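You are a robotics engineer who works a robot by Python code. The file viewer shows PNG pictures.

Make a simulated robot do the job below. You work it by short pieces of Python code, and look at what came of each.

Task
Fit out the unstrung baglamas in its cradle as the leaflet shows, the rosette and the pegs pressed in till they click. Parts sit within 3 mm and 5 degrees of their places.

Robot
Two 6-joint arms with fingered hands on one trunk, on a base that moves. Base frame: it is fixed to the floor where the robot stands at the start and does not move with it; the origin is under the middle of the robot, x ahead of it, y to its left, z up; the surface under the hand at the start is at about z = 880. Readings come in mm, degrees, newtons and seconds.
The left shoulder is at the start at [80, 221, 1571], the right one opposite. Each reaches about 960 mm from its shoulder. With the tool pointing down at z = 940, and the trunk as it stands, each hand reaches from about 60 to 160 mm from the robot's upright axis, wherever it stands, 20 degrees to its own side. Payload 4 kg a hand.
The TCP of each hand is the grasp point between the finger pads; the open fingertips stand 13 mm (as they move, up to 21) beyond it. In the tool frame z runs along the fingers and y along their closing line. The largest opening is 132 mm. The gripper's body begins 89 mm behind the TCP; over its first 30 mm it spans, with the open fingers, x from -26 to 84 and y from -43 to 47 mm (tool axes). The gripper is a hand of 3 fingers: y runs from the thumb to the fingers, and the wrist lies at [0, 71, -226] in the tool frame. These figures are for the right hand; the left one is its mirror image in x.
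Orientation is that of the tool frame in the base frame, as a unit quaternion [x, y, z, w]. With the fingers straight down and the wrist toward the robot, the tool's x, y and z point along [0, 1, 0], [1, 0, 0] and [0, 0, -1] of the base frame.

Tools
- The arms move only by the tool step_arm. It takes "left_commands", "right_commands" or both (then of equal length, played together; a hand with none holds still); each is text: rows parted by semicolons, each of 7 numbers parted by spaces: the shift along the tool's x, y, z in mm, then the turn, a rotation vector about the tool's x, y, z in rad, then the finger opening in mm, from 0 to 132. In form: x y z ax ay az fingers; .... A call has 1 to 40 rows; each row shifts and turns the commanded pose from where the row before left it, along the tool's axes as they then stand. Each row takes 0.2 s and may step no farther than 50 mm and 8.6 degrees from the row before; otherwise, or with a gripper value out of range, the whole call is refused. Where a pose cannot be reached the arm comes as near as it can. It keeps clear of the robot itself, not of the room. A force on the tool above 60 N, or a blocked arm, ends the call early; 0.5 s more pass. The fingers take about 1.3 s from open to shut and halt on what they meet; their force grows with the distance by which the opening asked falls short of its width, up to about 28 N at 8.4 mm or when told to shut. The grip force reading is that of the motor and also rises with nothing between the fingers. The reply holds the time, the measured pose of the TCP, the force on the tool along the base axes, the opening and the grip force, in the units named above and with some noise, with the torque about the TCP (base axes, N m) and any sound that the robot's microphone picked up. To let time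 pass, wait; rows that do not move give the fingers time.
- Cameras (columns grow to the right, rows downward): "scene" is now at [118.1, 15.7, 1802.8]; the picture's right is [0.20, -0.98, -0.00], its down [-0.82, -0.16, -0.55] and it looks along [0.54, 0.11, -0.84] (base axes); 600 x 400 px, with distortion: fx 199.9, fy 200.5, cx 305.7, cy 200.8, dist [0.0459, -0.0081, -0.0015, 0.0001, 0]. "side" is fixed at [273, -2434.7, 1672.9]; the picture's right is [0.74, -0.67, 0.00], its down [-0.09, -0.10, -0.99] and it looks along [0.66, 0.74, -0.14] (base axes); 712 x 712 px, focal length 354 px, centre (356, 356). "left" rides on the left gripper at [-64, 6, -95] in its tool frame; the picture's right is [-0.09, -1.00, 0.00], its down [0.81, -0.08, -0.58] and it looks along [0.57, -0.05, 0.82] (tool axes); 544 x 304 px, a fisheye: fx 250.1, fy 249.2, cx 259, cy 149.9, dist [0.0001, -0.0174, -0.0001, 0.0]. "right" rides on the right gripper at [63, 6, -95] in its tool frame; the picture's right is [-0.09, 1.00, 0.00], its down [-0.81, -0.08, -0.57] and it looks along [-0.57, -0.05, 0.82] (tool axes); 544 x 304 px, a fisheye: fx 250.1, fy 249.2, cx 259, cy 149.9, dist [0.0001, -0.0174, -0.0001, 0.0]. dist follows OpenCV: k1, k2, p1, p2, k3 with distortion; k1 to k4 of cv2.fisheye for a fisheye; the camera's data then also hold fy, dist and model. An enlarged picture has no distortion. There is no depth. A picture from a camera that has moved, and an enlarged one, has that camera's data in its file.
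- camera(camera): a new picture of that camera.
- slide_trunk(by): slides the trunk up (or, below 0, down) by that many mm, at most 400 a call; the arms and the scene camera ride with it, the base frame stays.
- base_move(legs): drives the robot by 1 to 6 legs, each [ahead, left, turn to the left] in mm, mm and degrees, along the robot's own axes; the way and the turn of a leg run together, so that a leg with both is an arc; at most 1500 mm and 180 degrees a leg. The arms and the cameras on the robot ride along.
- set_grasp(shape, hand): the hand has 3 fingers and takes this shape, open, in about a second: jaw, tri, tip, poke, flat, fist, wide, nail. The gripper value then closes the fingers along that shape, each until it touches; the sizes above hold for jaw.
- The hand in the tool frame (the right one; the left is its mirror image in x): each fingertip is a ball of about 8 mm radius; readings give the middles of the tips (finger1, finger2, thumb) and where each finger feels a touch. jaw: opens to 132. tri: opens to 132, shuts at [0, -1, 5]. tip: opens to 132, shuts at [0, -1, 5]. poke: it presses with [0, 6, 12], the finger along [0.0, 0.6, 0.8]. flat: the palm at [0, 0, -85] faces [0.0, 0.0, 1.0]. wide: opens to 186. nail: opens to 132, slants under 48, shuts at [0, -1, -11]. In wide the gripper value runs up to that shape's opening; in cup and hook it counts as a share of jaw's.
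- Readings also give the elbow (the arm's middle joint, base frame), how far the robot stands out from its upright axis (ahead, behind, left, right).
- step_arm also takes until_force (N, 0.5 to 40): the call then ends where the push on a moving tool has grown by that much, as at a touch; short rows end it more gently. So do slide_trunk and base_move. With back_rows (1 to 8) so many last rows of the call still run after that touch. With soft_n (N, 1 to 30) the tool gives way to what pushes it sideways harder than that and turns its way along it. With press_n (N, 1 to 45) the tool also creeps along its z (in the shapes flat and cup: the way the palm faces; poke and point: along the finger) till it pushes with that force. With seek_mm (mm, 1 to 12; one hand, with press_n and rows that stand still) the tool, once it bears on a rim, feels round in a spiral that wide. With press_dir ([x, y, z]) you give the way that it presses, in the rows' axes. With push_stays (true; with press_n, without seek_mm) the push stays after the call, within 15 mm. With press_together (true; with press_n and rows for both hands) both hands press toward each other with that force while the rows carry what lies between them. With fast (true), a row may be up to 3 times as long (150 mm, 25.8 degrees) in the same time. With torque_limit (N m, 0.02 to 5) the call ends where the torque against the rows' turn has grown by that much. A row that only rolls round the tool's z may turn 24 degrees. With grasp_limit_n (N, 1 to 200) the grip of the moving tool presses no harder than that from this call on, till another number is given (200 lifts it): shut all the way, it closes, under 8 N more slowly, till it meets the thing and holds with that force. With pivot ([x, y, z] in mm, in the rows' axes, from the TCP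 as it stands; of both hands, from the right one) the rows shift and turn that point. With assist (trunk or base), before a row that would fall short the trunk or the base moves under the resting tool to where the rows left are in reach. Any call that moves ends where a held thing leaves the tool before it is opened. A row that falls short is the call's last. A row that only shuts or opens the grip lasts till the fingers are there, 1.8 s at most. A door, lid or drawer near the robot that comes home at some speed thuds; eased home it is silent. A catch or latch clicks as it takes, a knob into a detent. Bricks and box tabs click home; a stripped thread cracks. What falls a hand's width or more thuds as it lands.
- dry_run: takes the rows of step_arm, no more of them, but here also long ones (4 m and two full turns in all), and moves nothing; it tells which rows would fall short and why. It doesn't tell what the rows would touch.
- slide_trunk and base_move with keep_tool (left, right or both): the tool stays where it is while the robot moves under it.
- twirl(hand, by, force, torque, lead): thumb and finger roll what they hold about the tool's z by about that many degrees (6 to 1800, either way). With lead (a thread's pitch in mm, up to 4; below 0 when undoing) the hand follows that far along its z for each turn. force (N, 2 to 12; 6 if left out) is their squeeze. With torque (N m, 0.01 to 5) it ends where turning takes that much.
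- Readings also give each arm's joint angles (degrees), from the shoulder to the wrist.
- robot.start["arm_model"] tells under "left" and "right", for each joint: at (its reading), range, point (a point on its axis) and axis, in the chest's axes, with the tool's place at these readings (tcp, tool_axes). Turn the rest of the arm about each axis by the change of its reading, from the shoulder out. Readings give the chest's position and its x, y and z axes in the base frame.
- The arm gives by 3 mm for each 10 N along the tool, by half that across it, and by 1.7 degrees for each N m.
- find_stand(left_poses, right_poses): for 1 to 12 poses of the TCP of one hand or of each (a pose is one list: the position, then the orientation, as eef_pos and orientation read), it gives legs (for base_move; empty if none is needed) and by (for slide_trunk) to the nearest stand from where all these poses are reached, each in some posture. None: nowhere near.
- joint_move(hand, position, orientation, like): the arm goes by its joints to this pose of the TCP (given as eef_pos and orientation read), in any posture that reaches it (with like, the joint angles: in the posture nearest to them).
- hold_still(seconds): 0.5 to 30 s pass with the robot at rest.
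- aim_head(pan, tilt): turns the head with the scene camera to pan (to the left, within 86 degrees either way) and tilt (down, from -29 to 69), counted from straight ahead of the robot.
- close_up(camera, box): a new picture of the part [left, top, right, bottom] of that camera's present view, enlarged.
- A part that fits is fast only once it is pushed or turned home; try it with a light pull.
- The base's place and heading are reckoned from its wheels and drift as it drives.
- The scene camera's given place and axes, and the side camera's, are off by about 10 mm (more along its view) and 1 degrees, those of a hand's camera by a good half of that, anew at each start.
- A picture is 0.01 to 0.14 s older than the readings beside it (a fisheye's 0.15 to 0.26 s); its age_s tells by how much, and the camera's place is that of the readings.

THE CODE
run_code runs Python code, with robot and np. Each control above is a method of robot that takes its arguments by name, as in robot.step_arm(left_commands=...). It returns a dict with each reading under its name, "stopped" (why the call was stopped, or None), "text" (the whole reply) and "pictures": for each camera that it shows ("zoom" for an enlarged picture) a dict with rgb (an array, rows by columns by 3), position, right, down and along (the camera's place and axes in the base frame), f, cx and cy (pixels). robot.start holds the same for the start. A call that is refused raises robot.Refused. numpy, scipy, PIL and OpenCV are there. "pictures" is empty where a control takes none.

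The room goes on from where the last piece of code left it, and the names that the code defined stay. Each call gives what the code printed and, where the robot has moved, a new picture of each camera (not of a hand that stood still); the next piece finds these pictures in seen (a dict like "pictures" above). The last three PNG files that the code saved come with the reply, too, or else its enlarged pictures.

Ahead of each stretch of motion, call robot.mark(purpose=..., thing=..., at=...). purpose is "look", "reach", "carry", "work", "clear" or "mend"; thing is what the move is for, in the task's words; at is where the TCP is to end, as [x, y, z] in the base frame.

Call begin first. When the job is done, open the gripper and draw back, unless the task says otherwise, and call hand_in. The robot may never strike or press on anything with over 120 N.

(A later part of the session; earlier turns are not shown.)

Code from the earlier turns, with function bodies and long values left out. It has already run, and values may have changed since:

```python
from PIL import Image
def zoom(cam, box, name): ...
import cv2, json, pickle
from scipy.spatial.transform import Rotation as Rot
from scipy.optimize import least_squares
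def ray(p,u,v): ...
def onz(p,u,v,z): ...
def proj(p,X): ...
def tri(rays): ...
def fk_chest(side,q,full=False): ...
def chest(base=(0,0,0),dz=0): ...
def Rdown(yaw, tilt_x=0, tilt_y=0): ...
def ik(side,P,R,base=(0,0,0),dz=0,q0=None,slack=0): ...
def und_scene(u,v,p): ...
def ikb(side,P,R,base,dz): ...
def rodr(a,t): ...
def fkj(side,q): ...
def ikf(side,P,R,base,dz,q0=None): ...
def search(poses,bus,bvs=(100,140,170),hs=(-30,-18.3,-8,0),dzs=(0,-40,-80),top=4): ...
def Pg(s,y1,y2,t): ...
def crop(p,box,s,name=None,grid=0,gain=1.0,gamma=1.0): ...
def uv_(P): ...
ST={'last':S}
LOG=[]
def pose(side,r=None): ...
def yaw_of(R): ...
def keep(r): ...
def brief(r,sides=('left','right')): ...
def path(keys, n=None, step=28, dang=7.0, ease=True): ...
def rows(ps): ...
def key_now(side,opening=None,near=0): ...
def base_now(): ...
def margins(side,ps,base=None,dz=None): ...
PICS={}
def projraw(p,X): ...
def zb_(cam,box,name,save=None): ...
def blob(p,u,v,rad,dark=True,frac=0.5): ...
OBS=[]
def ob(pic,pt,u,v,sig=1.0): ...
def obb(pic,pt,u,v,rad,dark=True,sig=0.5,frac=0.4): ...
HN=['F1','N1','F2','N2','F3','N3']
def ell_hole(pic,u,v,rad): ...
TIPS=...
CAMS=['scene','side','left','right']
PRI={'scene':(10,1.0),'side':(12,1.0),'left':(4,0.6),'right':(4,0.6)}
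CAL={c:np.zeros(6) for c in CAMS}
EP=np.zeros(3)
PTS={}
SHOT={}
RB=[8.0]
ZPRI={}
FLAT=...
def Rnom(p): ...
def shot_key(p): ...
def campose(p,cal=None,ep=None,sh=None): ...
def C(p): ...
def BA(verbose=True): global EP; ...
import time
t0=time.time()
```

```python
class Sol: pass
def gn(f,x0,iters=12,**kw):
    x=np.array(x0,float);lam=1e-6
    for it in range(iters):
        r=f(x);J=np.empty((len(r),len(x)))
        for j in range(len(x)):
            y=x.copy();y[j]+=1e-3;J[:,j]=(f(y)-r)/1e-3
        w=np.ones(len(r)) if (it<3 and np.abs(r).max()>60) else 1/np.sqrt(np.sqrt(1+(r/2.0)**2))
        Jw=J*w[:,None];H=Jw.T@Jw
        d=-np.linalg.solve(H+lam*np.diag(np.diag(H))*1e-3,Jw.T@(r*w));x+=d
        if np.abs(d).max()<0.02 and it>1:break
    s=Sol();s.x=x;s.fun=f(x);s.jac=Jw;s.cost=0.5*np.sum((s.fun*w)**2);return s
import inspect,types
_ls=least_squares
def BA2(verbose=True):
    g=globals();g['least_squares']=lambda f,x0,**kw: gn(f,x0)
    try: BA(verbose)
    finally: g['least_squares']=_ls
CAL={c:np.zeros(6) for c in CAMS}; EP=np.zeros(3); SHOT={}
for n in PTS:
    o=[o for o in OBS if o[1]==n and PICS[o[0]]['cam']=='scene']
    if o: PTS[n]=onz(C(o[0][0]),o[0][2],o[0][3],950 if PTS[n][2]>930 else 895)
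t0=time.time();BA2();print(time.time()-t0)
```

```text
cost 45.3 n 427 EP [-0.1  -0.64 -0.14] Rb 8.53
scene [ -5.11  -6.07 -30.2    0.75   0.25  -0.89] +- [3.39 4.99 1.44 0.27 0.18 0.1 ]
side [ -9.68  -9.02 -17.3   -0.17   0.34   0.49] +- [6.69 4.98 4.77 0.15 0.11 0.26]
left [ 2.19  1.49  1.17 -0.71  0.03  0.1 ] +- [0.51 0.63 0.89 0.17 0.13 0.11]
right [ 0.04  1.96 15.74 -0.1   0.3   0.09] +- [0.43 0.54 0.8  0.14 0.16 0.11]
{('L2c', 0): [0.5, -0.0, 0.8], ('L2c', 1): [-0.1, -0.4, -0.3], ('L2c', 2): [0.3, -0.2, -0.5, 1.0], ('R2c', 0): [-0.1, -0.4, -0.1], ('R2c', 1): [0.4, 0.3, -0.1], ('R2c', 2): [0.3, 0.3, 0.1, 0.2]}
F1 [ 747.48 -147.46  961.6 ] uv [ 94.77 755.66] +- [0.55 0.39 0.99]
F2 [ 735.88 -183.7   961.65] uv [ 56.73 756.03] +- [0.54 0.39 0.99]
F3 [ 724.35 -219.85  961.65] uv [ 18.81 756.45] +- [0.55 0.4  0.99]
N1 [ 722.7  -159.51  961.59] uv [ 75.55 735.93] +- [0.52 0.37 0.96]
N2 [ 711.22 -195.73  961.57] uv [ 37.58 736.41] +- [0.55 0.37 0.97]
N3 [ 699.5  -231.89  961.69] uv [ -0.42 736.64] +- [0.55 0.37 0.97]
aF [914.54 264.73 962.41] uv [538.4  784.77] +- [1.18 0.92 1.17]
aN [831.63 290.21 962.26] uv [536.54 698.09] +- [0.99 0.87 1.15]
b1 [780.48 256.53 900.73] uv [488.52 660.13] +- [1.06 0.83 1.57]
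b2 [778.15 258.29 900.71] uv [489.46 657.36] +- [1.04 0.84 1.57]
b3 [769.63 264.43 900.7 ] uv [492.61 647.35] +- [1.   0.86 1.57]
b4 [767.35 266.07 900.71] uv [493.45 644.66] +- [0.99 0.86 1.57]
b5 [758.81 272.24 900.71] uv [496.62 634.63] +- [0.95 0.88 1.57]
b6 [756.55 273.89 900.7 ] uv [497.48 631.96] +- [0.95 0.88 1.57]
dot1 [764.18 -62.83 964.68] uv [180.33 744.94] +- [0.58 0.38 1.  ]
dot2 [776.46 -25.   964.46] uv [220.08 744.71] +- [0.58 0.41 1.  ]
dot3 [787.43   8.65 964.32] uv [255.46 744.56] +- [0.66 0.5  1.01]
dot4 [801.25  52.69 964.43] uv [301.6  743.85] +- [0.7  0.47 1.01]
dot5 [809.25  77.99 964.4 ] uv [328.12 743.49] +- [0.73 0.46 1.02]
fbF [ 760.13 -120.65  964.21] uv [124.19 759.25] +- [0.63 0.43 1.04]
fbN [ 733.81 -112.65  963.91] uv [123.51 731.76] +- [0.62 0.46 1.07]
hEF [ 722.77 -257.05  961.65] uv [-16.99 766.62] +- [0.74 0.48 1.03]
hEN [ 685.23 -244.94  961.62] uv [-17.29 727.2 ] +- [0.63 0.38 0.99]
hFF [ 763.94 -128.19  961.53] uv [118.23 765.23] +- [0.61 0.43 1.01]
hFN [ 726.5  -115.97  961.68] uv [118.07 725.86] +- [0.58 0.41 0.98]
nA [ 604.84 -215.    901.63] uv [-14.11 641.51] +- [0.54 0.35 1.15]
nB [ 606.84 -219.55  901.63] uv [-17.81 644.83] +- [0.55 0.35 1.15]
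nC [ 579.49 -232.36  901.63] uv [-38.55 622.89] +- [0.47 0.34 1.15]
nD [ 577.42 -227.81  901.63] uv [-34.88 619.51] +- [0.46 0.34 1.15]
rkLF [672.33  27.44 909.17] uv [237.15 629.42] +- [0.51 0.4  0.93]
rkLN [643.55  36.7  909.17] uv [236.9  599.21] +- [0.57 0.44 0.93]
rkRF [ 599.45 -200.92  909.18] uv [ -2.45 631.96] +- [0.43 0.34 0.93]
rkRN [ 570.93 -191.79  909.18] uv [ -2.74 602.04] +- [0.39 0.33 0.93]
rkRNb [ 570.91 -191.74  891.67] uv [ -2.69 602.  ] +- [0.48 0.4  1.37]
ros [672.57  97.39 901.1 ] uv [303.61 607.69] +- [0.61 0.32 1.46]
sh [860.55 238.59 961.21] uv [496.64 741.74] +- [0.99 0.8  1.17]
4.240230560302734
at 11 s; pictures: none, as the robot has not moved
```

```python
FS={c:0.0 for c in CAMS}
PRI={'scene':[10,10,25,1,1,1],'side':[12,12,25,1,1,1],'left':[4,4,12,.6,.6,.6],'right':[4,4,12,.6,.6,.6]}
def C(p):
    p=PICS[p] if isinstance(p,str) else p
    P,R=campose(p);q=dict(p);q.update(position=P,right=R[:,0],down=R[:,1],along=R[:,2],f=p['f']*(1+FS[p['cam']]/100),cx=p['cx']-.5,cy=p['cy']-.5);return q
def BA(verbose=True,fsig=0.7,show=None):
    global EP
    names=sorted({o[1] for o in OBS})
    for n in names:
        if n not in PTS:
            oo=[o for o in OBS if o[1]==n]
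            PTS[n]=tri([ray(C(o[0]),o[2],o[3]) for o in oo])[0] if len({shot_key(PICS[o[0]]) for o in oo})>1 else onz(C(oo[0][0]),oo[0][2],oo[0][3],ZPRI.get(n,(920,))[0])
    pics=sorted({o[0] for o in OBS}|{t[0] for t in TIPS});shots=sorted({shot_key(PICS[p]) for p in pics if PICS[p]['cam']!='side'})
    x0=np.r_[np.concatenate([CAL[c] for c in CAMS]),EP,RB[0],[FS[c] for c in CAMS],np.concatenate([SHOT.get(s,np.zeros(6)) for s in shots]),np.concatenate([PTS[n] for n in names])]
    ni={n:i for i,n in enumerate(names)};si={s:i for i,s in enumerate(shots)};o0=32+6*len(shots)
    G={p:(np.array([ni[o[1]] for o in OBS if o[0]==p],int),np.array([o[2:5] for o in OBS if o[0]==p]).reshape(-1,3)) for p in pics}
    TP={}
    for t in TIPS:
        st=PICS[t[0]]['state'];Pt,Rt=pose(t[1],st);TP.setdefault(t[0],[]).append((t[2],Pt+Rt@np.array(st[t[1]+'_fingertips'][t[2]]),np.array(t[3],float)))
    FL=[(np.array([ni[n] for n in g if n in ni],int),sg) for g,sg in FLAT]
    cache={}
    def cp(pn,cal,ep,s):
        k=(pn,cal.tobytes(),ep.tobytes(),s.tobytes())
        if k not in cache: cache[k]=campose(PICS[pn],cal,ep,s)
        return cache[k]
    Z6=np.zeros(6)
    def f(x,det=False):
        X=x[o0:].reshape(-1,3);sh=x[32:o0].reshape(-1,6);res=[];D={}
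        for pn in pics:
            p=PICS[pn];ci=CAMS.index(p['cam']);k=shot_key(p);ff=p['f']*(1+x[28+ci]/100)
            s=sh[si[k]] if k in si else Z6
            idx,m=G[pn]
            if len(idx):
                P,R=cp(pn,x[6*ci:6*ci+6],x[24:27],s)
                Y=(X[idx]-P)@R;e=(Y[:,:2]/Y[:,2:]*ff+[p['cx']-.5,p['cy']-.5]-m[:,:2]);res.append((e/m[:,2:]).ravel());D[pn]=e
            for fi,c,uv in TP.get(pn,[]):
                P,R=cp(pn,x[6*ci:6*ci+6],Z6[:3],s)
                d=np.c_[(uv-[p['cx']-.5,p['cy']-.5])/ff,np.ones(len(uv))]@R.T;d/=np.linalg.norm(d,axis=1)[:,None]
                w=c-P;e=np.sqrt(w@w-(d@w)**2)-x[27];res.append(e/0.6);D[(pn,fi)]=e
        for i,c in enumerate(CAMS): res.append(x[6*i:6*i+6]/PRI[c])
        res.append(x[24:27]/[5,5,0.5]);res.append([(x[27]-8.3)/0.4]);res.append(x[28:32]/fsig)
        res.append((sh/[.3,.3,.3,.08,.08,.08]).ravel())
        for ii,sg in FL:
            if len(ii): z=X[ii,2];res.append((z-z.mean())/sg)
        for n,(z,sg) in ZPRI.items():
            if n in ni: res.append([(X[ni[n],2]-z)/sg])
        res.append((X[:,2]-920)/200)
        return D if det else np.concatenate(res)
    s=gn(f,x0);x=s.x
    for i,c in enumerate(CAMS): CAL[c]=x[6*i:6*i+6];FS[c]=x[28+i]
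    EP=x[24:27];RB[0]=x[27]
    for k,i in si.items(): SHOT[k]=x[32+6*i:38+6*i]
    for n,i in ni.items(): PTS[n]=x[o0+3*i:o0+3*i+3]
    sd=np.sqrt(np.diag(np.linalg.pinv(s.jac.T@s.jac)))
    print('cost',round(s.cost,1),'n',len(s.fun),'EP',EP,'Rb',round(RB[0],2),'FS',x[28:32],sd[28:32])
    for i,c in enumerate(CAMS): print(c,CAL[c],'+-',sd[6*i:6*i+6])
    D=f(x,True)
    for pn in pics:
        if pn in D:
            for o,e in zip([o for o in OBS if o[0]==pn],D[pn]):
                if np.abs(e).max()>3*o[4]: print('  outlier',pn,o[1],e)
    if verbose:
        print({k:v.round(1).tolist() for k,v in D.items() if isinstance(k,tuple)})
    for n in (show or (names if verbose else [])): print(n,PTS[n],'uv',uv_(PTS[n])[:2],'+-',sd[o0+3*ni[n]:o0+3*ni[n]+3])
BA(show=['ros','sh','F1','N3','nA','rkRN','rkRNb','b1','aF','aN','fbF'])
def circ_fit(pic,c0,r0,z,inner_dark,angs=np.arange(0,360,10),win=2.0,chan=[0.5,0.35,0.15],strong=None):
    p=C(pic);g=p['rgb'].astype(np.float32)@np.array(chan,np.float32);pts=[]
    for a in np.radians(angs):
        rr=np.linspace(r0-win,r0+win,81);X=np.c_[c0[0]+rr*np.cos(a),c0[1]+rr*np.sin(a),np.full(81,z)]
        uv=proj(p,X).astype(np.float32)
        if uv.min()<1 or uv[:,0].max()>g.shape[1]-2 or uv[:,1].max()>g.shape[0]-2: continue
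        v=cv2.remap(g,uv[None,:,0],uv[None,:,1],cv2.INTER_CUBIC)[0]
        if not inner_dark: v=-v
        d=np.convolve(np.gradient(v),np.ones(5)/5,'same');i=np.argmax(d[3:-3])+3
        if v[-1]-v[0]>(strong or 25): pts.append(X[i,:2])
    pts=np.array(pts)
    s=_ls(lambda x:np.hypot(*(pts-x[:2]).T)-x[2],[c0[0],c0[1],r0],loss='soft_l1',f_scale=0.1)
    return s.x,len(pts),np.median(np.abs(s.fun))
print('rosette',circ_fit('L2a',PTS['ros'],21,PTS['ros'][2],False))
for pic in ('zl','C2a','C1a'): print('hole',circ_fit(pic,PTS['sh'],16.5,PTS['sh'][2],True))
_=crop(PICS['S1'],(405,535,485,600),10,'a.png',grid=10,gamma=0.7)
```

```text
cost 38.4 n 431 EP [-0.03 -0.55 -0.15] Rb 8.68 FS [-0.24  0.15  0.32 -0.06] [0.65 0.65 0.51 0.61]
scene [ -4.65  -6.21 -27.83   0.74   0.22  -0.87] +- [3.44 5.07 6.7  0.27 0.19 0.1 ]
side [ -7.83  -9.36 -21.26  -0.21   0.33   0.53] +- [7.13 5.12 7.8  0.15 0.18 0.27]
left [ 2.15  1.33  1.16 -0.69  0.05  0.08] +- [0.52 0.64 1.41 0.17 0.13 0.11]
right [ 0.05  1.85 16.37 -0.05  0.27  0.14] +- [0.43 0.58 1.15 0.18 0.16 0.11]
{('L2c', 0): [0.5, -0.1, 0.7], ('L2c', 1): [-0.1, -0.3, -0.4], ('L2c', 2): [0.2, -0.2, -0.5, 0.8], ('R2c', 0): [-0.1, -0.4, -0.2], ('R2c', 1): [0.4, 0.3, -0.2], ('R2c', 2): [0.2, 0.3, -0.1, 0.2]}
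ros [672.62  97.42 901.  ] uv [303.66 607.72] +- [0.62 0.32 1.48]
sh [861.24 238.85 960.35] uv [497.09 742.31] +- [1.03 0.81 1.23]
F1 [ 747.81 -147.61  960.87] uv [ 94.73 756.02] +- [0.57 0.44 1.05]
N3 [ 699.73 -232.04  960.99] uv [ -0.49 736.91] +- [0.58 0.43 1.03]
nA [ 604.95 -215.05  901.02] uv [-14.13 641.62] +- [0.59 0.39 1.19]
rkRN [ 571.07 -191.79  908.56] uv [ -2.69 602.17] +- [0.45 0.34 0.97]
rkRNb [ 571.02 -191.75  891.08] uv [ -2.67 602.1 ] +- [0.57 0.42 1.4 ]
b1 [781.15 256.88 899.64] uv [489.06 660.65] +- [1.1  0.85 1.64]
aF [915.28 265.01 961.55] uv [538.89 785.39] +- [1.23 0.93 1.23]
aN [832.29 290.58 961.44] uv [537.1 698.6] +- [1.03 0.89 1.21]
fbF [ 760.5  -120.78  963.47] uv [124.17 759.64] +- [0.65 0.47 1.1 ]
rosette (array([672.7 ,  97.39,  20.94]), 36, np.float64(0.024248584588708155))
hole (array([861.56, 238.68,  17.76]), 36, np.float64(0.05041770585575378))
hole (array([861.55, 238.96,  17.88]), 36, np.float64(0.09066480112827513))
hole (array([861.52, 239.45,  17.76]), 36, np.float64(0.08422293031784633))
at 11 s; pictures: a.png
```

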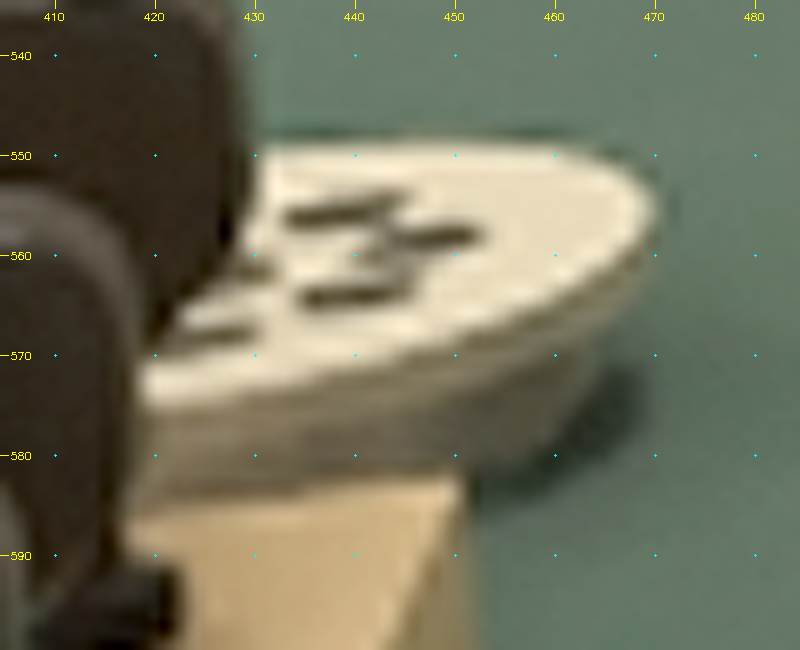

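```python
AX=np.degrees(np.arctan2(*(PTS['sh']-PTS['dot1'])[1::-1]));print('axis',AX, np.degrees(np.arctan2(*(PTS['F1']-PTS['F3'])[1::-1])))
def go(side,keys,opening0=None,n=None,check=True,extra='',step=28,dang=7.0,**kw):
    k0=key_now(side,opening0 if opening0 is not None else ST.get('open_'+side),near=keys[0][1])
    ps=path([k0]+keys,n=n,step=step,dang=dang)
    m,q=margins(side,ps)
    if check and m.min()<0.5: print('MARGINS',m,q);raise RuntimeError('reach')
    txt=rows(ps)+extra
    r=keep(robot.step_arm(**{side+'_commands':txt},**kw));ST['open_'+side]=keys[-1][4]
    brief(r,(side,));print('  rows',len(ps)-1,'min margin',m.min(),'err',pose(side)[0]-np.array(keys[-1][0]),'tips',r[side+'_fingertips'])
    return r
robot.mark(purpose="reach",thing="rosette",at=[672.9,97.9,907])
r=go('left',[((670,98.5,955),-122.5,0,0,54),((672.9,97.9,932),-122.5,0,0,52)],opening0=62,step=18)
p=seen['left'] if False else None
```

```text
axis 72.2442735767894 72.24300455633848
t 12.8 stopped None
  left [673.9  94.9 932.5] yaw -122.4 z [-0. -0. -1.] F [0.1, 0.3, 0.6] T [-0.04, 0.0, 0.0] w 52.5 g 0.0 q [-11.1, 1.2, 0.0, 88.7, -39.9, -88.1, -92.1]
  > left joints allow a turn about the tool's z of: [70.0, -50.0]
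  rows 6 min margin 19.0 err [ 1.  -3.   0.5] tips [[-12.6, 33.6, 4.8], [11.8, 34.2, 4.7], [-0.6, -34.7, 4.2]]
at 13 s; pictures: scene, left, side
```

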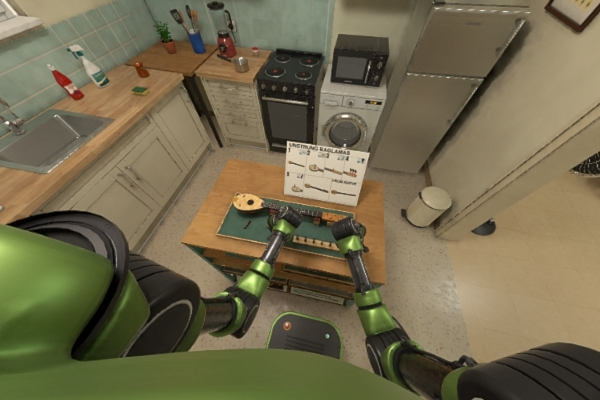

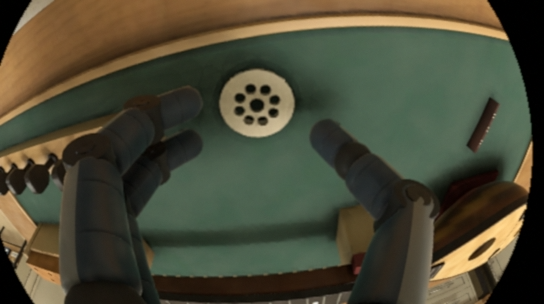

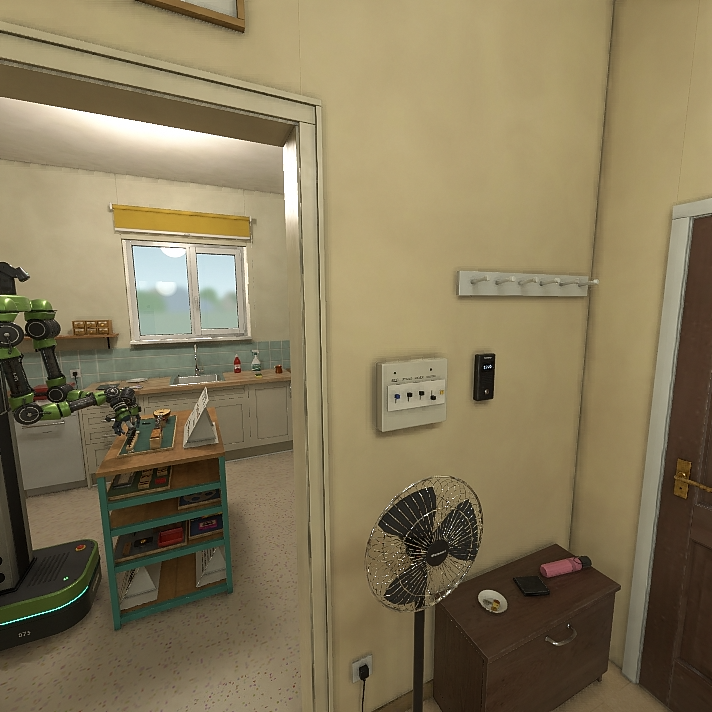

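```python
r=robot.camera(camera='left');print(r.keys());print(r['text']);print(r['pictures']['left']['position'],seen['left']['position'])
zb_('left',[207,53,307,153],'L3a','a.png')
zb_('left',[150,60,370,190],'L3c','b.png')
zb_('left',[455,90,515,160],'L3b','c.png')
print(proj(C('L3a'),PTS['ros']), [proj(C('L3b'),PTS['b%d'%i]).round(1).tolist() for i in range(1,7)])
print('rosette',circ_fit('L3a',PTS['ros'],21,PTS['ros'][2],False,win=3))
```

```text
dict_keys(['stopped', 'text', 'taken', 'pictures'])
taken
[ 617.1  124.4 1027.7] [ 617.1  124.4 1027.7]
L3a f 1267 (544, 544)
L3c f 549 (544, 544)
L3b f 681 (544, 544)
[275.79 296.46] [[166.7, 362.8], [178.4, 351.8], [222.1, 310.2], [234.4, 298.4], [283.2, 252.0], [297.0, 238.9]]
rosette (array([672.84,  96.89,  20.82]), 36, np.float64(0.0664991690672938))
at 13 s; pictures: a.png, b.png, c.png
```

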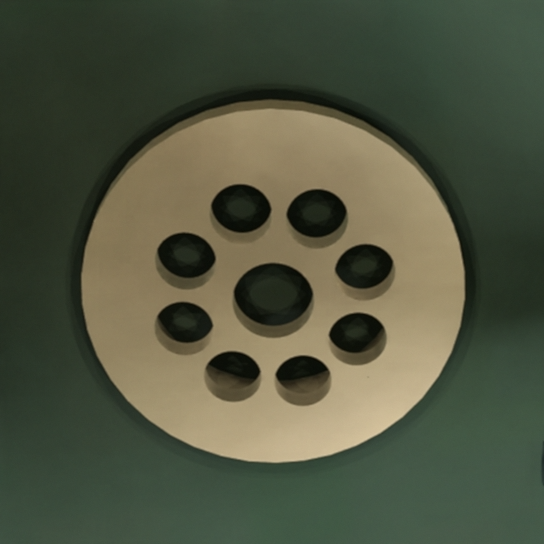

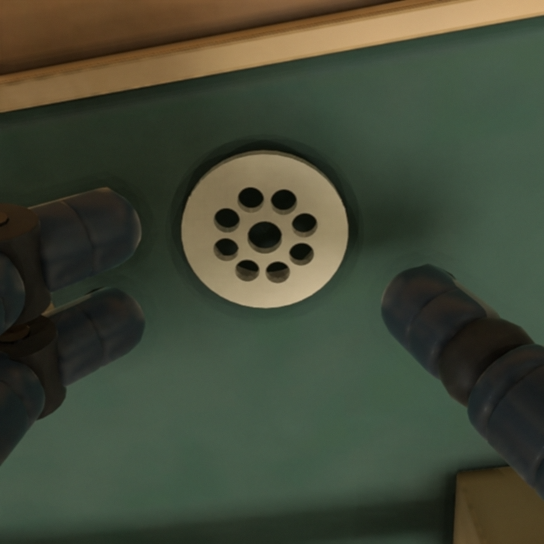

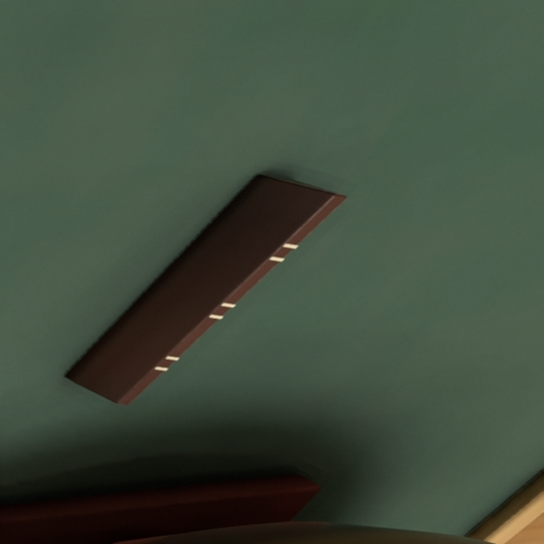

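```python
for n,uv in zip(['b1','b2','b3','b4','b5','b6'],[(161,368.5),(172.5,358),(216,317),(228,305),(277,258.5),(290.5,245.5)]): ob('L3b',n,*uv,0.8)
# rosette holes, by circle fits on the top plane
def ros_holes(pic,c,z,a0,rr=10.2):
    out=[]
    for k in range(8):
        a=np.radians(a0+45*k);c0=np.array([c[0]+rr*np.cos(a),c[1]+rr*np.sin(a)])
        x,n,e=circ_fit(pic,c0,3.1,z,True,win=1.3,strong=15);out.append(x)
    return np.array(out)
def circ_out(pic,c0,r0,z,win):
    # outermost edge of a hole: where the brightness reaches 80% of the surrounding top
    p=C(pic);g=p['rgb'].astype(np.float32).mean(2);pts=[]
    for it in range(2):
        pts=[]
        for a in np.radians(np.arange(0,360,15)):
            rr=np.linspace(r0-win,r0+win*0.6,61);X=np.c_[c0[0]+rr*np.cos(a),c0[1]+rr*np.sin(a),np.full(61,z)]
            uv=proj(p,X).astype(np.float32);v=cv2.remap(g,uv[None,:,0],uv[None,:,1],cv2.INTER_CUBIC)[0]
            top=v.max();i=np.where(v<0.84*top)[0]
            if len(i) and i[0]<30:
                j=np.where(v[i[0]:]>0.84*top)[0]
                if len(j): pts.append(X[i[0]+j[0],:2])
        pts=np.array(pts);s=_ls(lambda x:np.hypot(*(pts-x[:2]).T)-x[2],[c0[0],c0[1],r0],loss='soft_l1',f_scale=0.1);c0=s.x[:2]
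    return s.x
OBS[:]=[o for o in OBS if not (o[1]=='ros' and o[0]!='zr')]
for pic in ('L1a','L2a','L3a'):
    z=PTS['ros'][2];x,_,_=circ_fit(pic,PTS['ros'],21,z,False,win=3);c=x[:2]
    ci=circ_out(pic,c,4.4,z,1.5);ob(pic,'ros',*proj(C(pic),[ci[0],ci[1],z]),0.7)
    H=[]
    for k in range(8):
        a=np.radians(AX+9+45*k);h=circ_out(pic,c+10.8*np.array([np.cos(a),np.sin(a)]),3.2,z,1.5);H.append(h);ob(pic,'rh%d'%k,*proj(C(pic),[h[0],h[1],z]),0.7)
    H=np.array(H);print(pic,x,ci,np.hypot(*(H[:,:2]-ci[:2]).T).mean(),((np.degrees(np.arctan2(*(H[:,:2]-ci[:2]).T[::-1]))-AX)%45).round(1))
FLAT.append((['ros']+['rh%d'%k for k in range(8)],0.05))
for k in range(8): PTS['rh%d'%k]=np.r_[H[k,:2],z]
TIPS+=[('L3c','left',0,[(142,231),(134,205),(133,254)]),('L3c','left',1,[(145,323),(137,301),(137,345)]),('L3c','left',2,[(381,306),(388,283),(406,269),(388,331)])]
BA(show=['ros','sh','F1','N3','nA','rkRN','rkRNb','b1','aF','aN','fbF'])
for pic in ('L1a','L2a','L3a'): print(circ_fit(pic,PTS['ros'],21,PTS['ros'][2],False,win=3))
```

```text
L1a [672.71  97.39  20.94] [672.68  97.38   4.55] 10.475547394414347 [9.6 9.5 9.4 9.4 9.5 9.5 9.5 9.5]
L2a [672.7   97.39  20.94] [672.67  97.41   4.55] 10.474759849332129 [9.4 9.4 9.3 9.3 9.4 9.5 9.4 9.3]
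L3a [672.84  96.89  20.82] [672.89  96.9    4.49] 10.416491622135407 [9.4 9.2 9.  9.  9.1 9.3 9.2 9.2]
cost 51.3 n 526 EP [ 0.1  -0.39 -0.22] Rb 8.51 FS [-0.22  0.2   0.47 -0.05] [0.65 0.65 0.42 0.6 ]
scene [ -3.98  -5.33 -28.48   0.81   0.21  -0.86] +- [3.27 5.04 6.67 0.27 0.18 0.09]
side [-11.85 -10.58 -22.79  -0.19   0.4    0.49] +- [7.12 4.99 7.77 0.14 0.18 0.26]
left [ 2.04  1.9  -0.56 -0.73 -0.02  0.04] +- [0.41 0.51 1.2  0.15 0.12 0.1 ]
right [ 0.28  1.9  15.22 -0.17  0.17  0.13] +- [0.42 0.57 1.08 0.18 0.16 0.11]
{('L2c', 0): [-0.1, -0.9, 0.6], ('L2c', 1): [-0.8, -1.3, -0.3], ('L2c', 2): [0.7, -0.3, -0.9, 1.6], ('L3c', 0): [0.5, 0.6, -0.0], ('L3c', 1): [0.9, 1.5, -0.2], ('L3c', 2): [-0.8, -0.1, 0.5, -0.6], ('R2c', 0): [-0.1, -0.4, -0.2], ('R2c', 1): [0.5, 0.3, -0.1], ('R2c', 2): [0.1, 0.2, -0.1, 0.1]}
ros [672.76  96.65 901.9 ] uv [302.97 608.1 ] +- [0.49 0.27 1.16]
sh [861.04 237.75 961.86] uv [495.99 742.47] +- [0.93 0.7  1.12]
F1 [ 747.19 -148.24  962.43] uv [ 93.94 755.63] +- [0.51 0.42 0.93]
N3 [ 699.06 -232.51  962.5 ] uv [ -1.15 736.41] +- [0.54 0.42 0.92]
nA [ 604.43 -215.45  902.55] uv [-14.67 641.25] +- [0.57 0.37 1.11]
rkRN [ 570.61 -192.2   910.05] uv [ -3.23 601.86] +- [0.43 0.32 0.89]
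rkRNb [ 570.64 -192.15  892.51] uv [ -3.17 601.87] +- [0.55 0.39 1.35]
b1 [780.9  255.62 901.58] uv [487.78 660.81] +- [0.79 0.6  1.17]
aF [915.2  263.94 962.89] uv [537.85 785.65] +- [1.14 0.82 1.11]
aN [832.19 289.59 962.76] uv [536.13 698.82] +- [0.94 0.77 1.08]
fbF [ 759.89 -121.46  965.04] uv [123.34 759.27] +- [0.59 0.45 0.99]
(array([672.77,  96.66,  21.01]), 36, np.float64(0.014154201437140301))
(array([672.77,  96.64,  21.02]), 36, np.float64(0.030433227931903062))
(array([672.71,  96.63,  20.97]), 36, np.float64(0.0714482281645683))
at 13 s; pictures: none, as the robot has not moved
```

```python
r=go('left',[((673.3,96.9,907.7),-122.5,0,0,48)],step=12,until_force=4)
```

```text
t 14.2 stopped None
  left [675.1  98.  909.4] yaw -122.4 z [-0.  0. -1.] F [0.6, 0.2, -0.9] T [-0.02, 0.01, 0.01] w 48.3 g 0.1 q [-10.7, 1.7, 0.0, 84.2, -40.0, -84.8, -89.9]
  > left joints allow a turn about the tool's z of: [70.0, -60.0]
  rows 4 min margin 27.0 err [1.8 1.1 1.7] tips [[-12.2, 32.4, 5.0], [11.3, 31.6, 4.7], [0.1, -33.8, 4.1]]
at 14 s; pictures: scene, left, side
```

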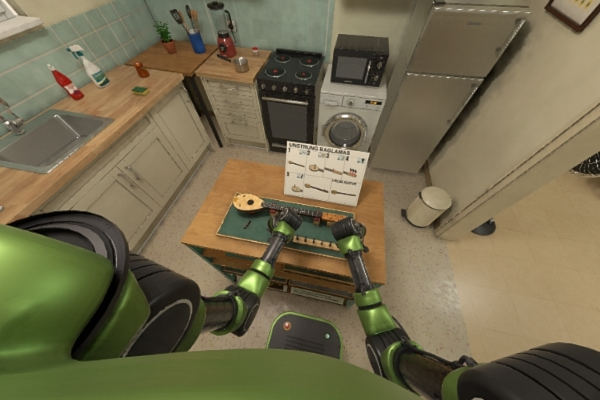

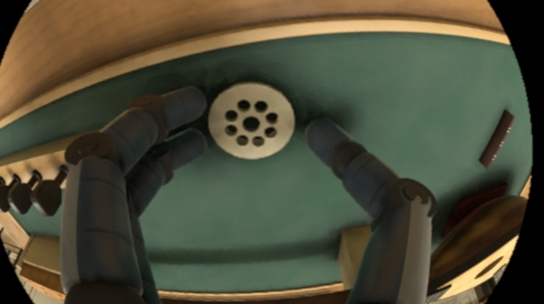

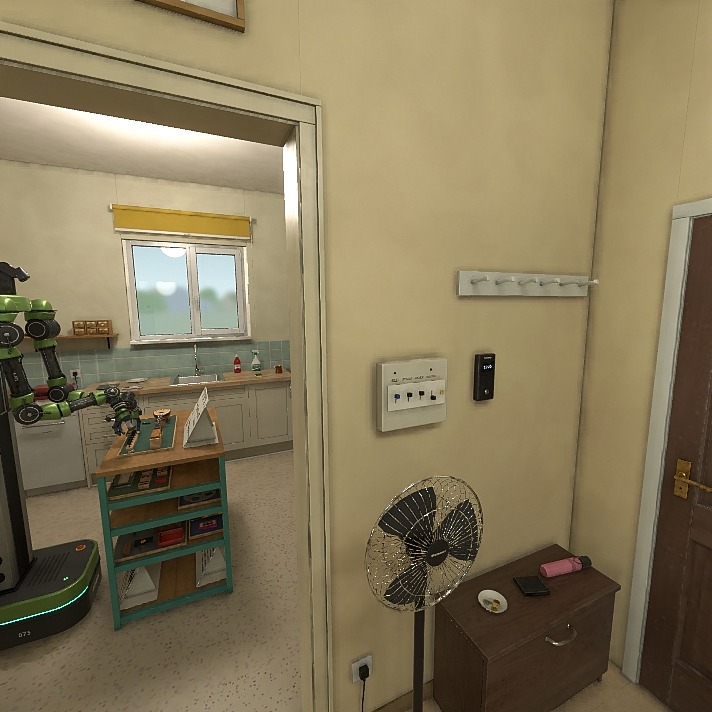

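```python
zb_('left',[195,62,310,177],'L4a','a.png')
zb_('left',[150,60,370,190],'L4c','b.png')
print(circ_fit('L4a',PTS['ros'],21,PTS['ros'][2],False,win=3))
print(LOG[-1]['text'])
for r_ in LOG[-3:]:
    q=r_['left_joint angles'];c_=np.array(r_['chest position']);C_=np.array(r_['chest axes']).T
    print(c_+C_@fkj('left',np.array(q))[0],r_['left_eef_pos'],c_,C_[:,2])
```

```text
L4a f 1111 (544, 544)
L4c f 549 (544, 544)
(array([670.21,  96.76,  20.84]), 36, np.float64(0.12245084671781825))
time_s: 14.2
left_eef_pos: [675.1, 98.0, 909.4]
left_orientation: [0.96, -0.279, -0.001, 0.0]
left_ft_force: [0.6, 0.2, -0.9]
left_ft_torque: [-0.02, 0.01, 0.01]
left_gripper_width: 48.3
left_grip_force: 0.1
left_shape: jaw
left_fingertips: [[-12.2, 32.4, 5.0], [11.3, 31.6, 4.7], [0.1, -33.8, 4.1]]
left_joint angles: [-10.7, 1.7, 0.0, 84.2, -40.0, -84.8, -89.9]
left_elbow: [338.2, 203.6, 1198.9]
right_eef_pos: [568.1, -210.4, 990.1]
right_orientation: [-0.216, 0.976, -0.001, 0.0]
right_ft_force: [-0.4, 0.4, 0.3]
right_ft_torque: [-0.01, -0.01, -0.03]
right_gripper_width: 29.6
right_grip_force: 0.0
right_shape: nail
right_fingertips: [[11.7, 22.7, -10.8], [-12.0, 23.1, -10.9], [0.7, -23.7, -11.9]]
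right_joint angles: [-25.4, 0.1, 0.0, 99.5, -37.9, -86.0, -109.8]
right_elbow: [194.6, -186.9, 1196.7]
left joints allow a turn about the tool's z of: [70.0, -60.0]
trunk travel left (down, up): [-824.0, 16.0]
robot x, y, heading: [151.2, 43.8, -18.4]
stands out: [538.0, 290.0, 305.0, 316.0]
chest position: [153.7, 41.4, 1571.2]
chest axes: [[0.9487, -0.316, -0.0019], [0.316, 0.9487, -0.0002], [0.0019, -0.0004, 1.0]]
head pan, tilt: [11.3, 56.5]
[646.04 101.94 992.3 ] [649.0, 101.2, 990.0] [ 153.5   42.6 1570.9] [0. 0. 1.]
[670.03  95.65 933.8 ] [673.9, 94.9, 932.5] [ 153.6   41.4 1571.2] [ 0. -0.  1.]
[670.93  98.02 910.34] [675.1, 98.0, 909.4] [ 153.7   41.4 1571.2] [ 0. -0.  1.]
at 14 s; pictures: a.png, b.png
```

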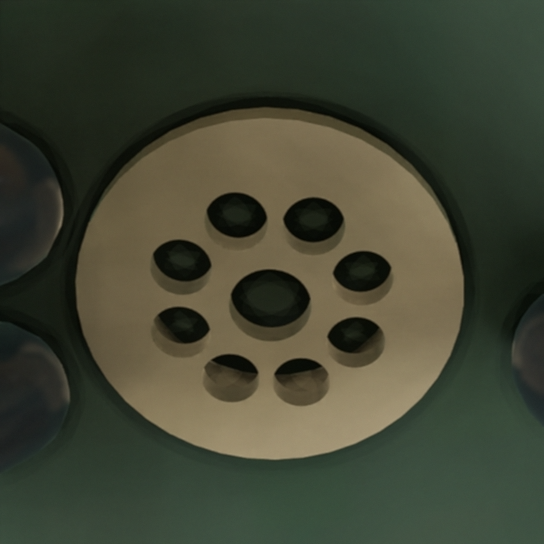

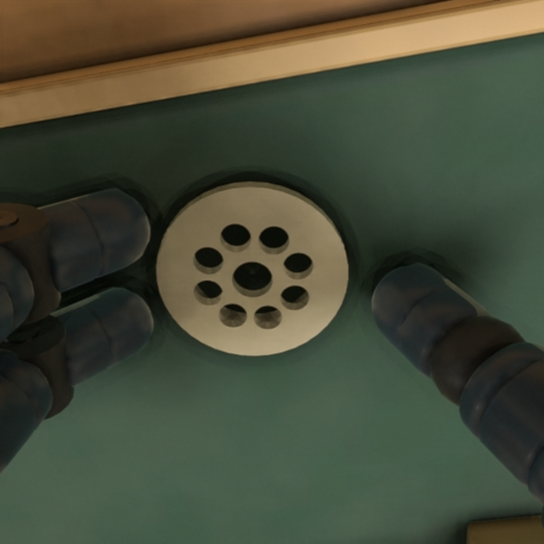

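```python
zb_('left',[470,100,525,178],'L4b','a.png')
print([proj(C('L4b'),PTS['b%d'%i]).round(1).tolist() for i in range(1,7)])
for n in ('L2a','L3a','L4a','L4b'):
    p=PICS[n];P,R=pose('left',p['state']);print(n,R.T@(p['position']-P),p['age_s'],Rot.from_matrix(R.T@Rnom(p)).as_rotvec(degrees=True))
for i in range(3):
    r=robot.camera(camera='left');print(r['pictures']['left']['position'],r['pictures']['left']['along'],r['pictures']['left']['age_s'])
print(seen['left']['position'])
# tray rim's inner top edge seen in the three wide views
for n,uvs in [('L2c',[(0,154),(543,60)]),('L3c',[(0,112),(543,17)]),('L4c',[(0,127),(543,35)])]:
    im=PICS[n]['rgb'].astype(float);o=[]
    for u in (40,150,270,400,500):
        v0=int(uvs[0][1]+(uvs[1][1]-uvs[0][1])*u/543);col=im[v0-6:v0+7,u-1:u+2,0].mean(1);g=-np.diff(col);i=np.argmax(g);w=g[max(0,i-1):i+2];vv=v0-6+.5+np.average(np.arange(max(0,i-1),i+2)[:len(w)],weights=np.clip(w,0,None))
        o.append(uv_(onz(C(n),u,vv,895))[:2].round(1).tolist())
    print(n,o)
```

```text
L4b f 643 (544, 544)
[[167.3, 369.9], [181.0, 359.2], [232.9, 318.0], [247.6, 306.2], [306.8, 259.3], [323.5, 246.0]]
L2a [-61.8    5.71 -96.67] 0.187 [-26.45  29.15 -92.15]
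L3a [-63.89   5.77 -95.1 ] 0.193 [-26.45  29.05 -91.94]
L4a [-64.55   7.63 -94.97] 0.176 [-26.6   29.02 -92.16]
L4b [-64.55   7.63 -94.97] 0.176 [-26.6   29.02 -92.16]
[ 616.7  126.1 1004.5] [ 0.51 -0.26 -0.82] 0.176
[ 616.7  126.1 1004.5] [ 0.51 -0.26 -0.82] 0.176
[ 616.7  126.1 1004.5] [ 0.51 -0.26 -0.82] 0.176
[ 616.7  126.1 1004.5]
L2c [[223.4, 570.8], [262.8, 570.5], [304.1, 570.1], [346.9, 569.7], [378.5, 569.4]]
L3c [[256.5, 570.6], [282.7, 570.4], [310.3, 570.1], [338.8, 569.9], [359.9, 569.7]]
L4c [[266.8, 568.7], [288.8, 568.4], [311.9, 568.2], [335.9, 567.9], [353.5, 567.8]]
at 14 s; pictures: a.png
```

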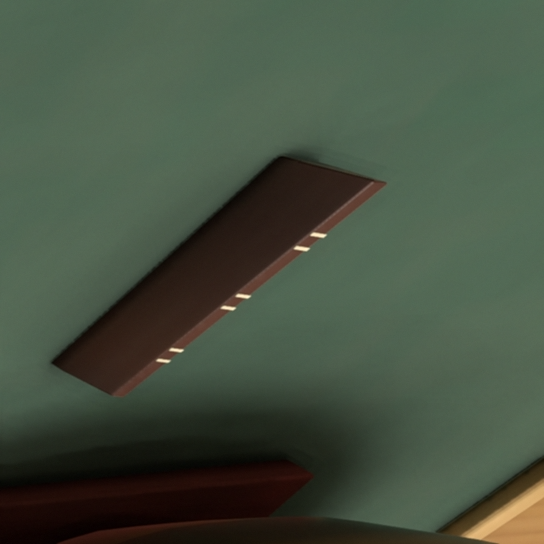

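```python
for r_ in LOG[-3:]: print(r_['right_eef_pos'],r_['right_orientation'],r_['right_joint angles'],r_['robot x, y, heading'],r_['chest position'])
for n in ('zl','L1a','zf','R1a','R2a'):
    p=PICS[n];P,R=pose(p['cam'],p['state']);print(n,R.T@(p['position']-P))
r=robot.camera(camera='right');p=r['pictures']['right'];P,R=pose('right');print(p['position'],PICS['R2a']['position'],R.T@(p['position']-P))
print(PICS['C2a']['position'],seen['scene']['position'])
zb_('right',[205,55,305,155],'R3a','a.png')
zb_('scene',[228,188,278,234],'C3a','b.png')
for a,b in (('R2a','R3a'),('C2a','C3a')):
    A_=cv2.cvtColor(PICS[a]['rgb'],cv2.COLOR_RGB2GRAY).astype(np.float32)[:200,:300];B_=cv2.cvtColor(PICS[b]['rgb'],cv2.COLOR_RGB2GRAY).astype(np.float32)[:200,:300]
    print(a,b,cv2.phaseCorrelate(A_,B_))
```

```text
[568.0, -210.1, 990.5] [-0.215, 0.977, -0.001, 0.0] [-25.4, 0.1, 0.0, 99.5, -37.9, -86.0, -109.8] [151.4, 43.8, -18.4] [153.5, 42.6, 1570.9]
[568.0, -210.4, 990.1] [-0.216, 0.976, -0.001, 0.0] [-25.4, 0.1, 0.0, 99.5, -37.9, -86.0, -109.8] [151.2, 43.8, -18.4] [153.6, 41.4, 1571.2]
[568.1, -210.4, 990.1] [-0.216, 0.976, -0.001, 0.0] [-25.4, 0.1, 0.0, 99.5, -37.9, -86.0, -109.8] [151.2, 43.8, -18.4] [153.7, 41.4, 1571.2]
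zl [-64.6    5.91 -95.46]
L1a [-63.45   7.34 -95.18]
zf [ 64.2    5.93 -94.72]
R1a [ 64.47   6.38 -92.9 ]
R2a [ 63.77   6.16 -91.88]
[ 507.7 -231.5 1082.1] [ 507.5 -231.1 1082.4] [ 63.7    6.18 -91.98]
[ 265.   23. 1803.] [ 264.9   22.3 1803. ]
R3a f 1270 (544, 544)
C3a f 1727 (396, 600)
R2a R3a ((-4.171915589427783, -3.6710388493272887), 0.5364549214045207)
C2a C3a ((-0.5271394897769426, 0.18976340563850158), 1.0287058273951213)
at 14 s; pictures: a.png, b.png
```

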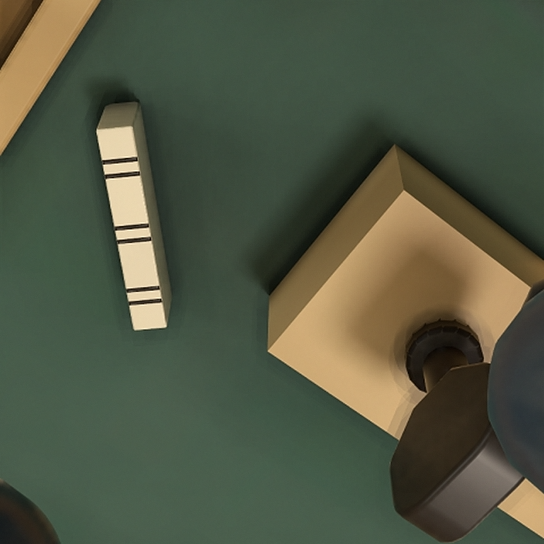

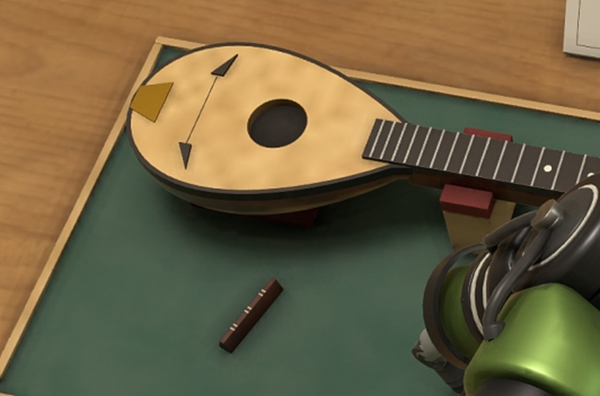

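```python
MOUNT={'left':np.array([-63.5,6,-95.]),'right':np.array([63.5,6,-95.])}
RM={}
for s in ('left','right'):
    RM[s]=Rot.from_matrix([pose(s,p['state'])[1].T@Rnom(p) for p in PICS.values() if p['cam']==s]).mean().as_matrix()
    print(s,RM[s].T.round(3))
def campose(p,cal=None,ep=None,sh=None):
    cal=CAL[p['cam']] if cal is None else cal; ep=EP if ep is None else ep
    if sh is None: sh=SHOT.get(shot_key(p),np.zeros(6))
    if '_P' not in p:
        p['_R']=Rnom(p);p['_P']=np.array(p['position'],float)
        if p['cam'] in MOUNT:
            Pt,Rt=pose(p['cam'],p['state']);Ra=Rot.from_matrix([p['_R'],Rt@RM[p['cam']]]).mean().as_matrix()
            p['_P']=(p['_P']+Pt+Rt@MOUNT[p['cam']])/2;p['_R']=Ra
    R=p['_R'];x=cal+sh
    P=p['_P']+R@x[:3];R=R@Rot.from_rotvec(np.radians(x[3:])).as_matrix()
    if p['epoch']==0 and p['cam']!='side':
        Q=rodr([0,0,1],np.radians(ep[2]));c=np.array([150,40,0.]);P=Q@(P-c)+c+[ep[0],ep[1],0];R=Q@R
    return P,R
def camtool(side,cal=None):
    cal=CAL[side] if cal is None else cal
    return MOUNT[side]+RM[side]@cal[:3], RM[side]@Rot.from_rotvec(np.radians(cal[3:])).as_matrix()
def CT(p):
    # the picture's camera in the tool frame
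    p=PICS[p] if isinstance(p,str) else p
    P,R=camtool(p['cam']);q=C(p);q.update(position=P,right=R[:,0],down=R[:,1],along=R[:,2]);return q
def tcp_true(p):
    p=PICS[p] if isinstance(p,str) else p
    P,R=campose(p);Pm,Rm=camtool(p['cam']);Rt=R@Rm.T;return P-Rt@Pm,Rt
def BA(verbose=True,fsig=0.5,show=None):
    global EP
    names=sorted({o[1] for o in OBS})
    for n in names:
        if n not in PTS:
            oo=[o for o in OBS if o[1]==n]
            PTS[n]=tri([ray(C(o[0]),o[2],o[3]) for o in oo])[0] if len({shot_key(PICS[o[0]]) for o in oo})>1 else onz(C(oo[0][0]),oo[0][2],oo[0][3],ZPRI.get(n,(920,))[0])
    pics=sorted({o[0] for o in OBS}|{t[0] for t in TIPS});shots=sorted({shot_key(PICS[p]) for p in pics if PICS[p]['cam']!='side'})
    x0=np.r_[np.concatenate([CAL[c] for c in CAMS]),EP,RB[0],[FS[c] for c in CAMS],np.concatenate([SHOT.get(s,np.zeros(6)) for s in shots]),np.concatenate([PTS[n] for n in names])]
    ni={n:i for i,n in enumerate(names)};si={s:i for i,s in enumerate(shots)};o0=32+6*len(shots)
    G={p:(np.array([ni[o[1]] for o in OBS if o[0]==p],int),np.array([o[2:5] for o in OBS if o[0]==p]).reshape(-1,3)) for p in pics}
    TP={}
    for t in TIPS:
        st=PICS[t[0]]['state'];TP.setdefault(t[0],[]).append((t[2],np.array(st[t[1]+'_fingertips'][t[2]]),np.array(t[3],float)))
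    FL=[(np.array([ni[n] for n in g if n in ni],int),sg) for g,sg in FLAT]
    cache={}
    def cp(pn,cal,ep,s):
        k=(pn,cal.tobytes(),ep.tobytes(),s.tobytes())
        if k not in cache: cache[k]=campose(PICS[pn],cal,ep,s)
        return cache[k]
    Z6=np.zeros(6)
    def f(x,det=False):
        X=x[o0:].reshape(-1,3);sh=x[32:o0].reshape(-1,6);res=[];D={}
        for pn in pics:
            p=PICS[pn];ci=CAMS.index(p['cam']);k=shot_key(p);ff=p['f']*(1+x[28+ci]/100)
            s=sh[si[k]] if k in si else Z6
            idx,m=G[pn]
            if len(idx):
                P,R=cp(pn,x[6*ci:6*ci+6],x[24:27],s)
                Y=(X[idx]-P)@R;e=(Y[:,:2]/Y[:,2:]*ff+[p['cx']-.5,p['cy']-.5]-m[:,:2]);res.append((e/m[:,2:]).ravel());D[pn]=e
            for fi,c,uv in TP.get(pn,[]):
                k2=(p['cam'],x[6*ci:6*ci+6].tobytes())
                if k2 not in cache: cache[k2]=camtool(p['cam'],x[6*ci:6*ci+6])
                P,R=cache[k2]
                d=np.c_[(uv-[p['cx']-.5,p['cy']-.5])/ff,np.ones(len(uv))]@R.T;d/=np.linalg.norm(d,axis=1)[:,None]
                w=c-P;e=np.sqrt(w@w-(d@w)**2)-x[27];res.append(e/0.6);D[(pn,fi)]=e
        for i,c in enumerate(CAMS): res.append(x[6*i:6*i+6]/PRI[c])
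        res.append(x[24:27]/[5,5,0.5]);res.append([(x[27]-8.3)/0.4]);res.append(x[28:32]/fsig)
        res.append((sh/[.9,.9,.9,.1,.1,.1]).ravel())
        for ii,sg in FL:
            if len(ii): z=X[ii,2];res.append((z-z.mean())/sg)
        for n,(z,sg) in ZPRI.items():
            if n in ni: res.append([(X[ni[n],2]-z)/sg])
        for a,b,d,sg in DIST: res.append([(np.linalg.norm(X[ni[a]]-X[ni[b]])-d)/sg])
        res.append((X[:,2]-920)/200)
        return D if det else np.concatenate(res)
    s=gn(f,x0);x=s.x
    for i,c in enumerate(CAMS): CAL[c]=x[6*i:6*i+6];FS[c]=x[28+i]
    EP=x[24:27];RB[0]=x[27]
    for k,i in si.items(): SHOT[k]=x[32+6*i:38+6*i]
    for n,i in ni.items(): PTS[n]=x[o0+3*i:o0+3*i+3]
    sd=np.sqrt(np.diag(np.linalg.pinv(s.jac.T@s.jac)))
    print('cost',round(s.cost,1),'n',len(s.fun),'EP',EP,'Rb',round(RB[0],2),'FS',x[28:32],sd[28:32])
    for i,c in enumerate(CAMS): print(c,CAL[c],'+-',sd[6*i:6*i+6])
    D=f(x,True)
    for pn in pics:
        if pn in D:
            for o,e in zip([o for o in OBS if o[0]==pn],D[pn]):
                if np.abs(e).max()>3*o[4]: print('  outlier',pn,o[1],e)
    if verbose:
        print({k:v.round(1).tolist() for k,v in D.items() if isinstance(k,tuple)})
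        print({k:v.round(1).tolist() for k,v in SHOT.items()})
    for n in (show or (names if verbose else [])): print(n,PTS[n],'uv',uv_(PTS[n])[:2],'+-',sd[o0+3*ni[n]:o0+3*ni[n]+3])
DIST=[]
for n,uv in zip(['b1','b2','b3','b4','b5','b6'],[(163,361),(176.5,350.5),(228,308),(243,296.5),(301.5,249),(318.5,235.5)]): ob('L4b',n,*uv,0.8)
for pic in ('L4a',):
    z=PTS['ros'][2];x,_,_=circ_fit(pic,PTS['ros'],21,z,False,win=4);c=x[:2]
    ci=circ_out(pic,c,4.4,z,1.5);ob(pic,'ros',*proj(C(pic),[ci[0],ci[1],z]),0.7)
    for k in range(8):
        a=np.radians(AX+9+45*k);h=circ_out(pic,c+10.5*np.array([np.cos(a),np.sin(a)]),3.2,z,1.5);ob(pic,'rh%d'%k,*proj(C(pic),[h[0],h[1],z]),0.7)
TIPS+=[('L4c','left',0,[(151,232),(143,205),(142,256)]),('L4c','left',1,[(153,324),(145,301),(145,346)]),('L4c','left',2,[(372,303),(379,280),(397,267),(379,329)])]
BA(show=['ros','sh','F1','N3','nA','rkRN','rkRNb','b1','aF','aN','fbF'])
for pic in ('L1a','L2a','L3a','L4a'): print(circ_fit(pic,PTS['ros'],21,PTS['ros'][2],False,win=3)[0],tcp_true(pic)[0],PICS[pic]['state']['left_eef_pos'])
P,R=tcp_true('L4a');print('rosette in tool',R.T@(PTS['ros']-P))
```

```text
left [[-0.09 -1.    0.  ]
 [ 0.81 -0.08 -0.57]
 [ 0.57 -0.05  0.82]]
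right [[-0.09  1.   -0.  ]
 [-0.81 -0.08 -0.58]
 [-0.57 -0.05  0.82]]
cost 40.0 n 572 EP [-0.29 -0.37 -0.24] Rb 8.51 FS [-0.1   0.07  0.11  0.02] [0.48 0.48 0.39 0.47]
scene [ -2.53  -4.94 -30.54   0.83   0.13  -0.81] +- [4.   5.35 5.28 0.29 0.22 0.12]
side [ -9.27  -5.7  -23.93  -0.13   0.4    0.61] +- [7.41 5.2  7.89 0.15 0.17 0.27]
left [ 1.89  3.62 -1.   -0.34  0.07  0.1 ] +- [0.38 0.45 1.22 0.18 0.16 0.12]
right [ 0.23  0.37 16.19 -0.19  0.21  0.18] +- [0.38 0.53 1.2  0.2  0.19 0.14]
{('L2c', 0): [-0.1, 0.0, -0.2], ('L2c', 1): [-0.6, -0.2, -1.3], ('L2c', 2): [0.1, 0.1, 0.1, 0.4], ('L3c', 0): [0.2, -0.2, 0.4], ('L3c', 1): [0.5, 0.6, 0.1], ('L3c', 2): [-0.7, -0.7, -0.6, 0.2], ('L4c', 0): [0.8, 0.4, 0.8], ('L4c', 1): [-0.2, -0.2, -0.3], ('L4c', 2): [0.3, 0.8, 0.7, 0.3], ('R2c', 0): [-0.2, -0.5, -0.3], ('R2c', 1): [0.3, 0.0, -0.1], ('R2c', 2): [-0.1, -0.1, -0.2, -0.1]}
{('left', 0.0): [0.1, 0.7, -0.1, -0.0, 0.0, -0.0], ('left', 6.8): [-0.2, -0.2, 0.7, 0.0, -0.0, 0.1], ('left', 10.5): [-0.6, 0.6, 0.3, -0.0, -0.0, 0.0], ('right', 0.0): [0.4, 0.1, -0.2, 0.0, 0.0, 0.0], ('right', 6.8): [0.0, -0.2, 0.1, 0.0, 0.0, -0.1], ('right', 10.5): [-0.0, 0.2, -0.1, -0.0, -0.0, 0.1], ('scene', 0.0): [0.1, -0.0, -0.1, -0.0, 0.0, 0.0], ('scene', 6.8): [0.0, -0.0, -0.0, 0.0, 0.0, 0.0], ('scene', 10.5): [-0.2, 0.0, 0.1, 0.0, -0.0, -0.1], ('left', 12.8): [0.1, -1.0, -0.2, 0.0, 0.0, -0.1], ('left', 14.2): [0.2, 0.3, -0.1, -0.0, 0.0, -0.0]}
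ros [672.57  96.79 901.66] uv [303.04 607.88] +- [0.74 0.55 1.26]
sh [860.79 237.9  962.28] uv [496.05 742.19] +- [1.23 0.98 1.27]
F1 [ 746.96 -148.42  961.91] uv [ 93.7  755.47] +- [0.79 0.71 1.1 ]
N3 [ 698.69 -232.76  961.92] uv [ -1.5  736.14] +- [0.84 0.75 1.09]
nA [ 603.98 -215.55  901.99] uv [-14.91 640.86] +- [0.87 0.71 1.32]
rkRN [ 570.11 -192.31  909.66] uv [ -3.49 601.42] +- [0.77 0.68 1.13]
rkRNb [ 570.18 -192.21  891.96] uv [ -3.37 601.45] +- [0.84 0.71 1.54]
b1 [779.75 255.45 903.  ] uv [487.26 659.77] +- [1.08 0.88 1.28]
aF [914.74 263.91 963.63] uv [537.68 785.22] +- [1.45 1.11 1.28]
aN [831.7  289.64 963.68] uv [536.02 698.34] +- [1.25 1.05 1.25]
fbF [ 759.66 -121.62  964.57] uv [123.12 759.11] +- [0.84 0.72 1.15]
[672.57  96.8   21.08] [655.05  97.01 990.22] [655.4, 100.4, 990.9]
[672.57  96.8   21.09] [650.22 100.07 990.96] [649.0, 101.2, 990.0]
[672.49  96.79  21.08] [672.96  95.63 932.1 ] [673.9, 94.9, 932.5]
[672.22  96.98  21.31] [674.5   97.68 909.69] [675.1, 98.0, 909.4]
rosette in tool [-1.14  1.77  8.03]
at 14 s; pictures: none, as the robot has not moved
```

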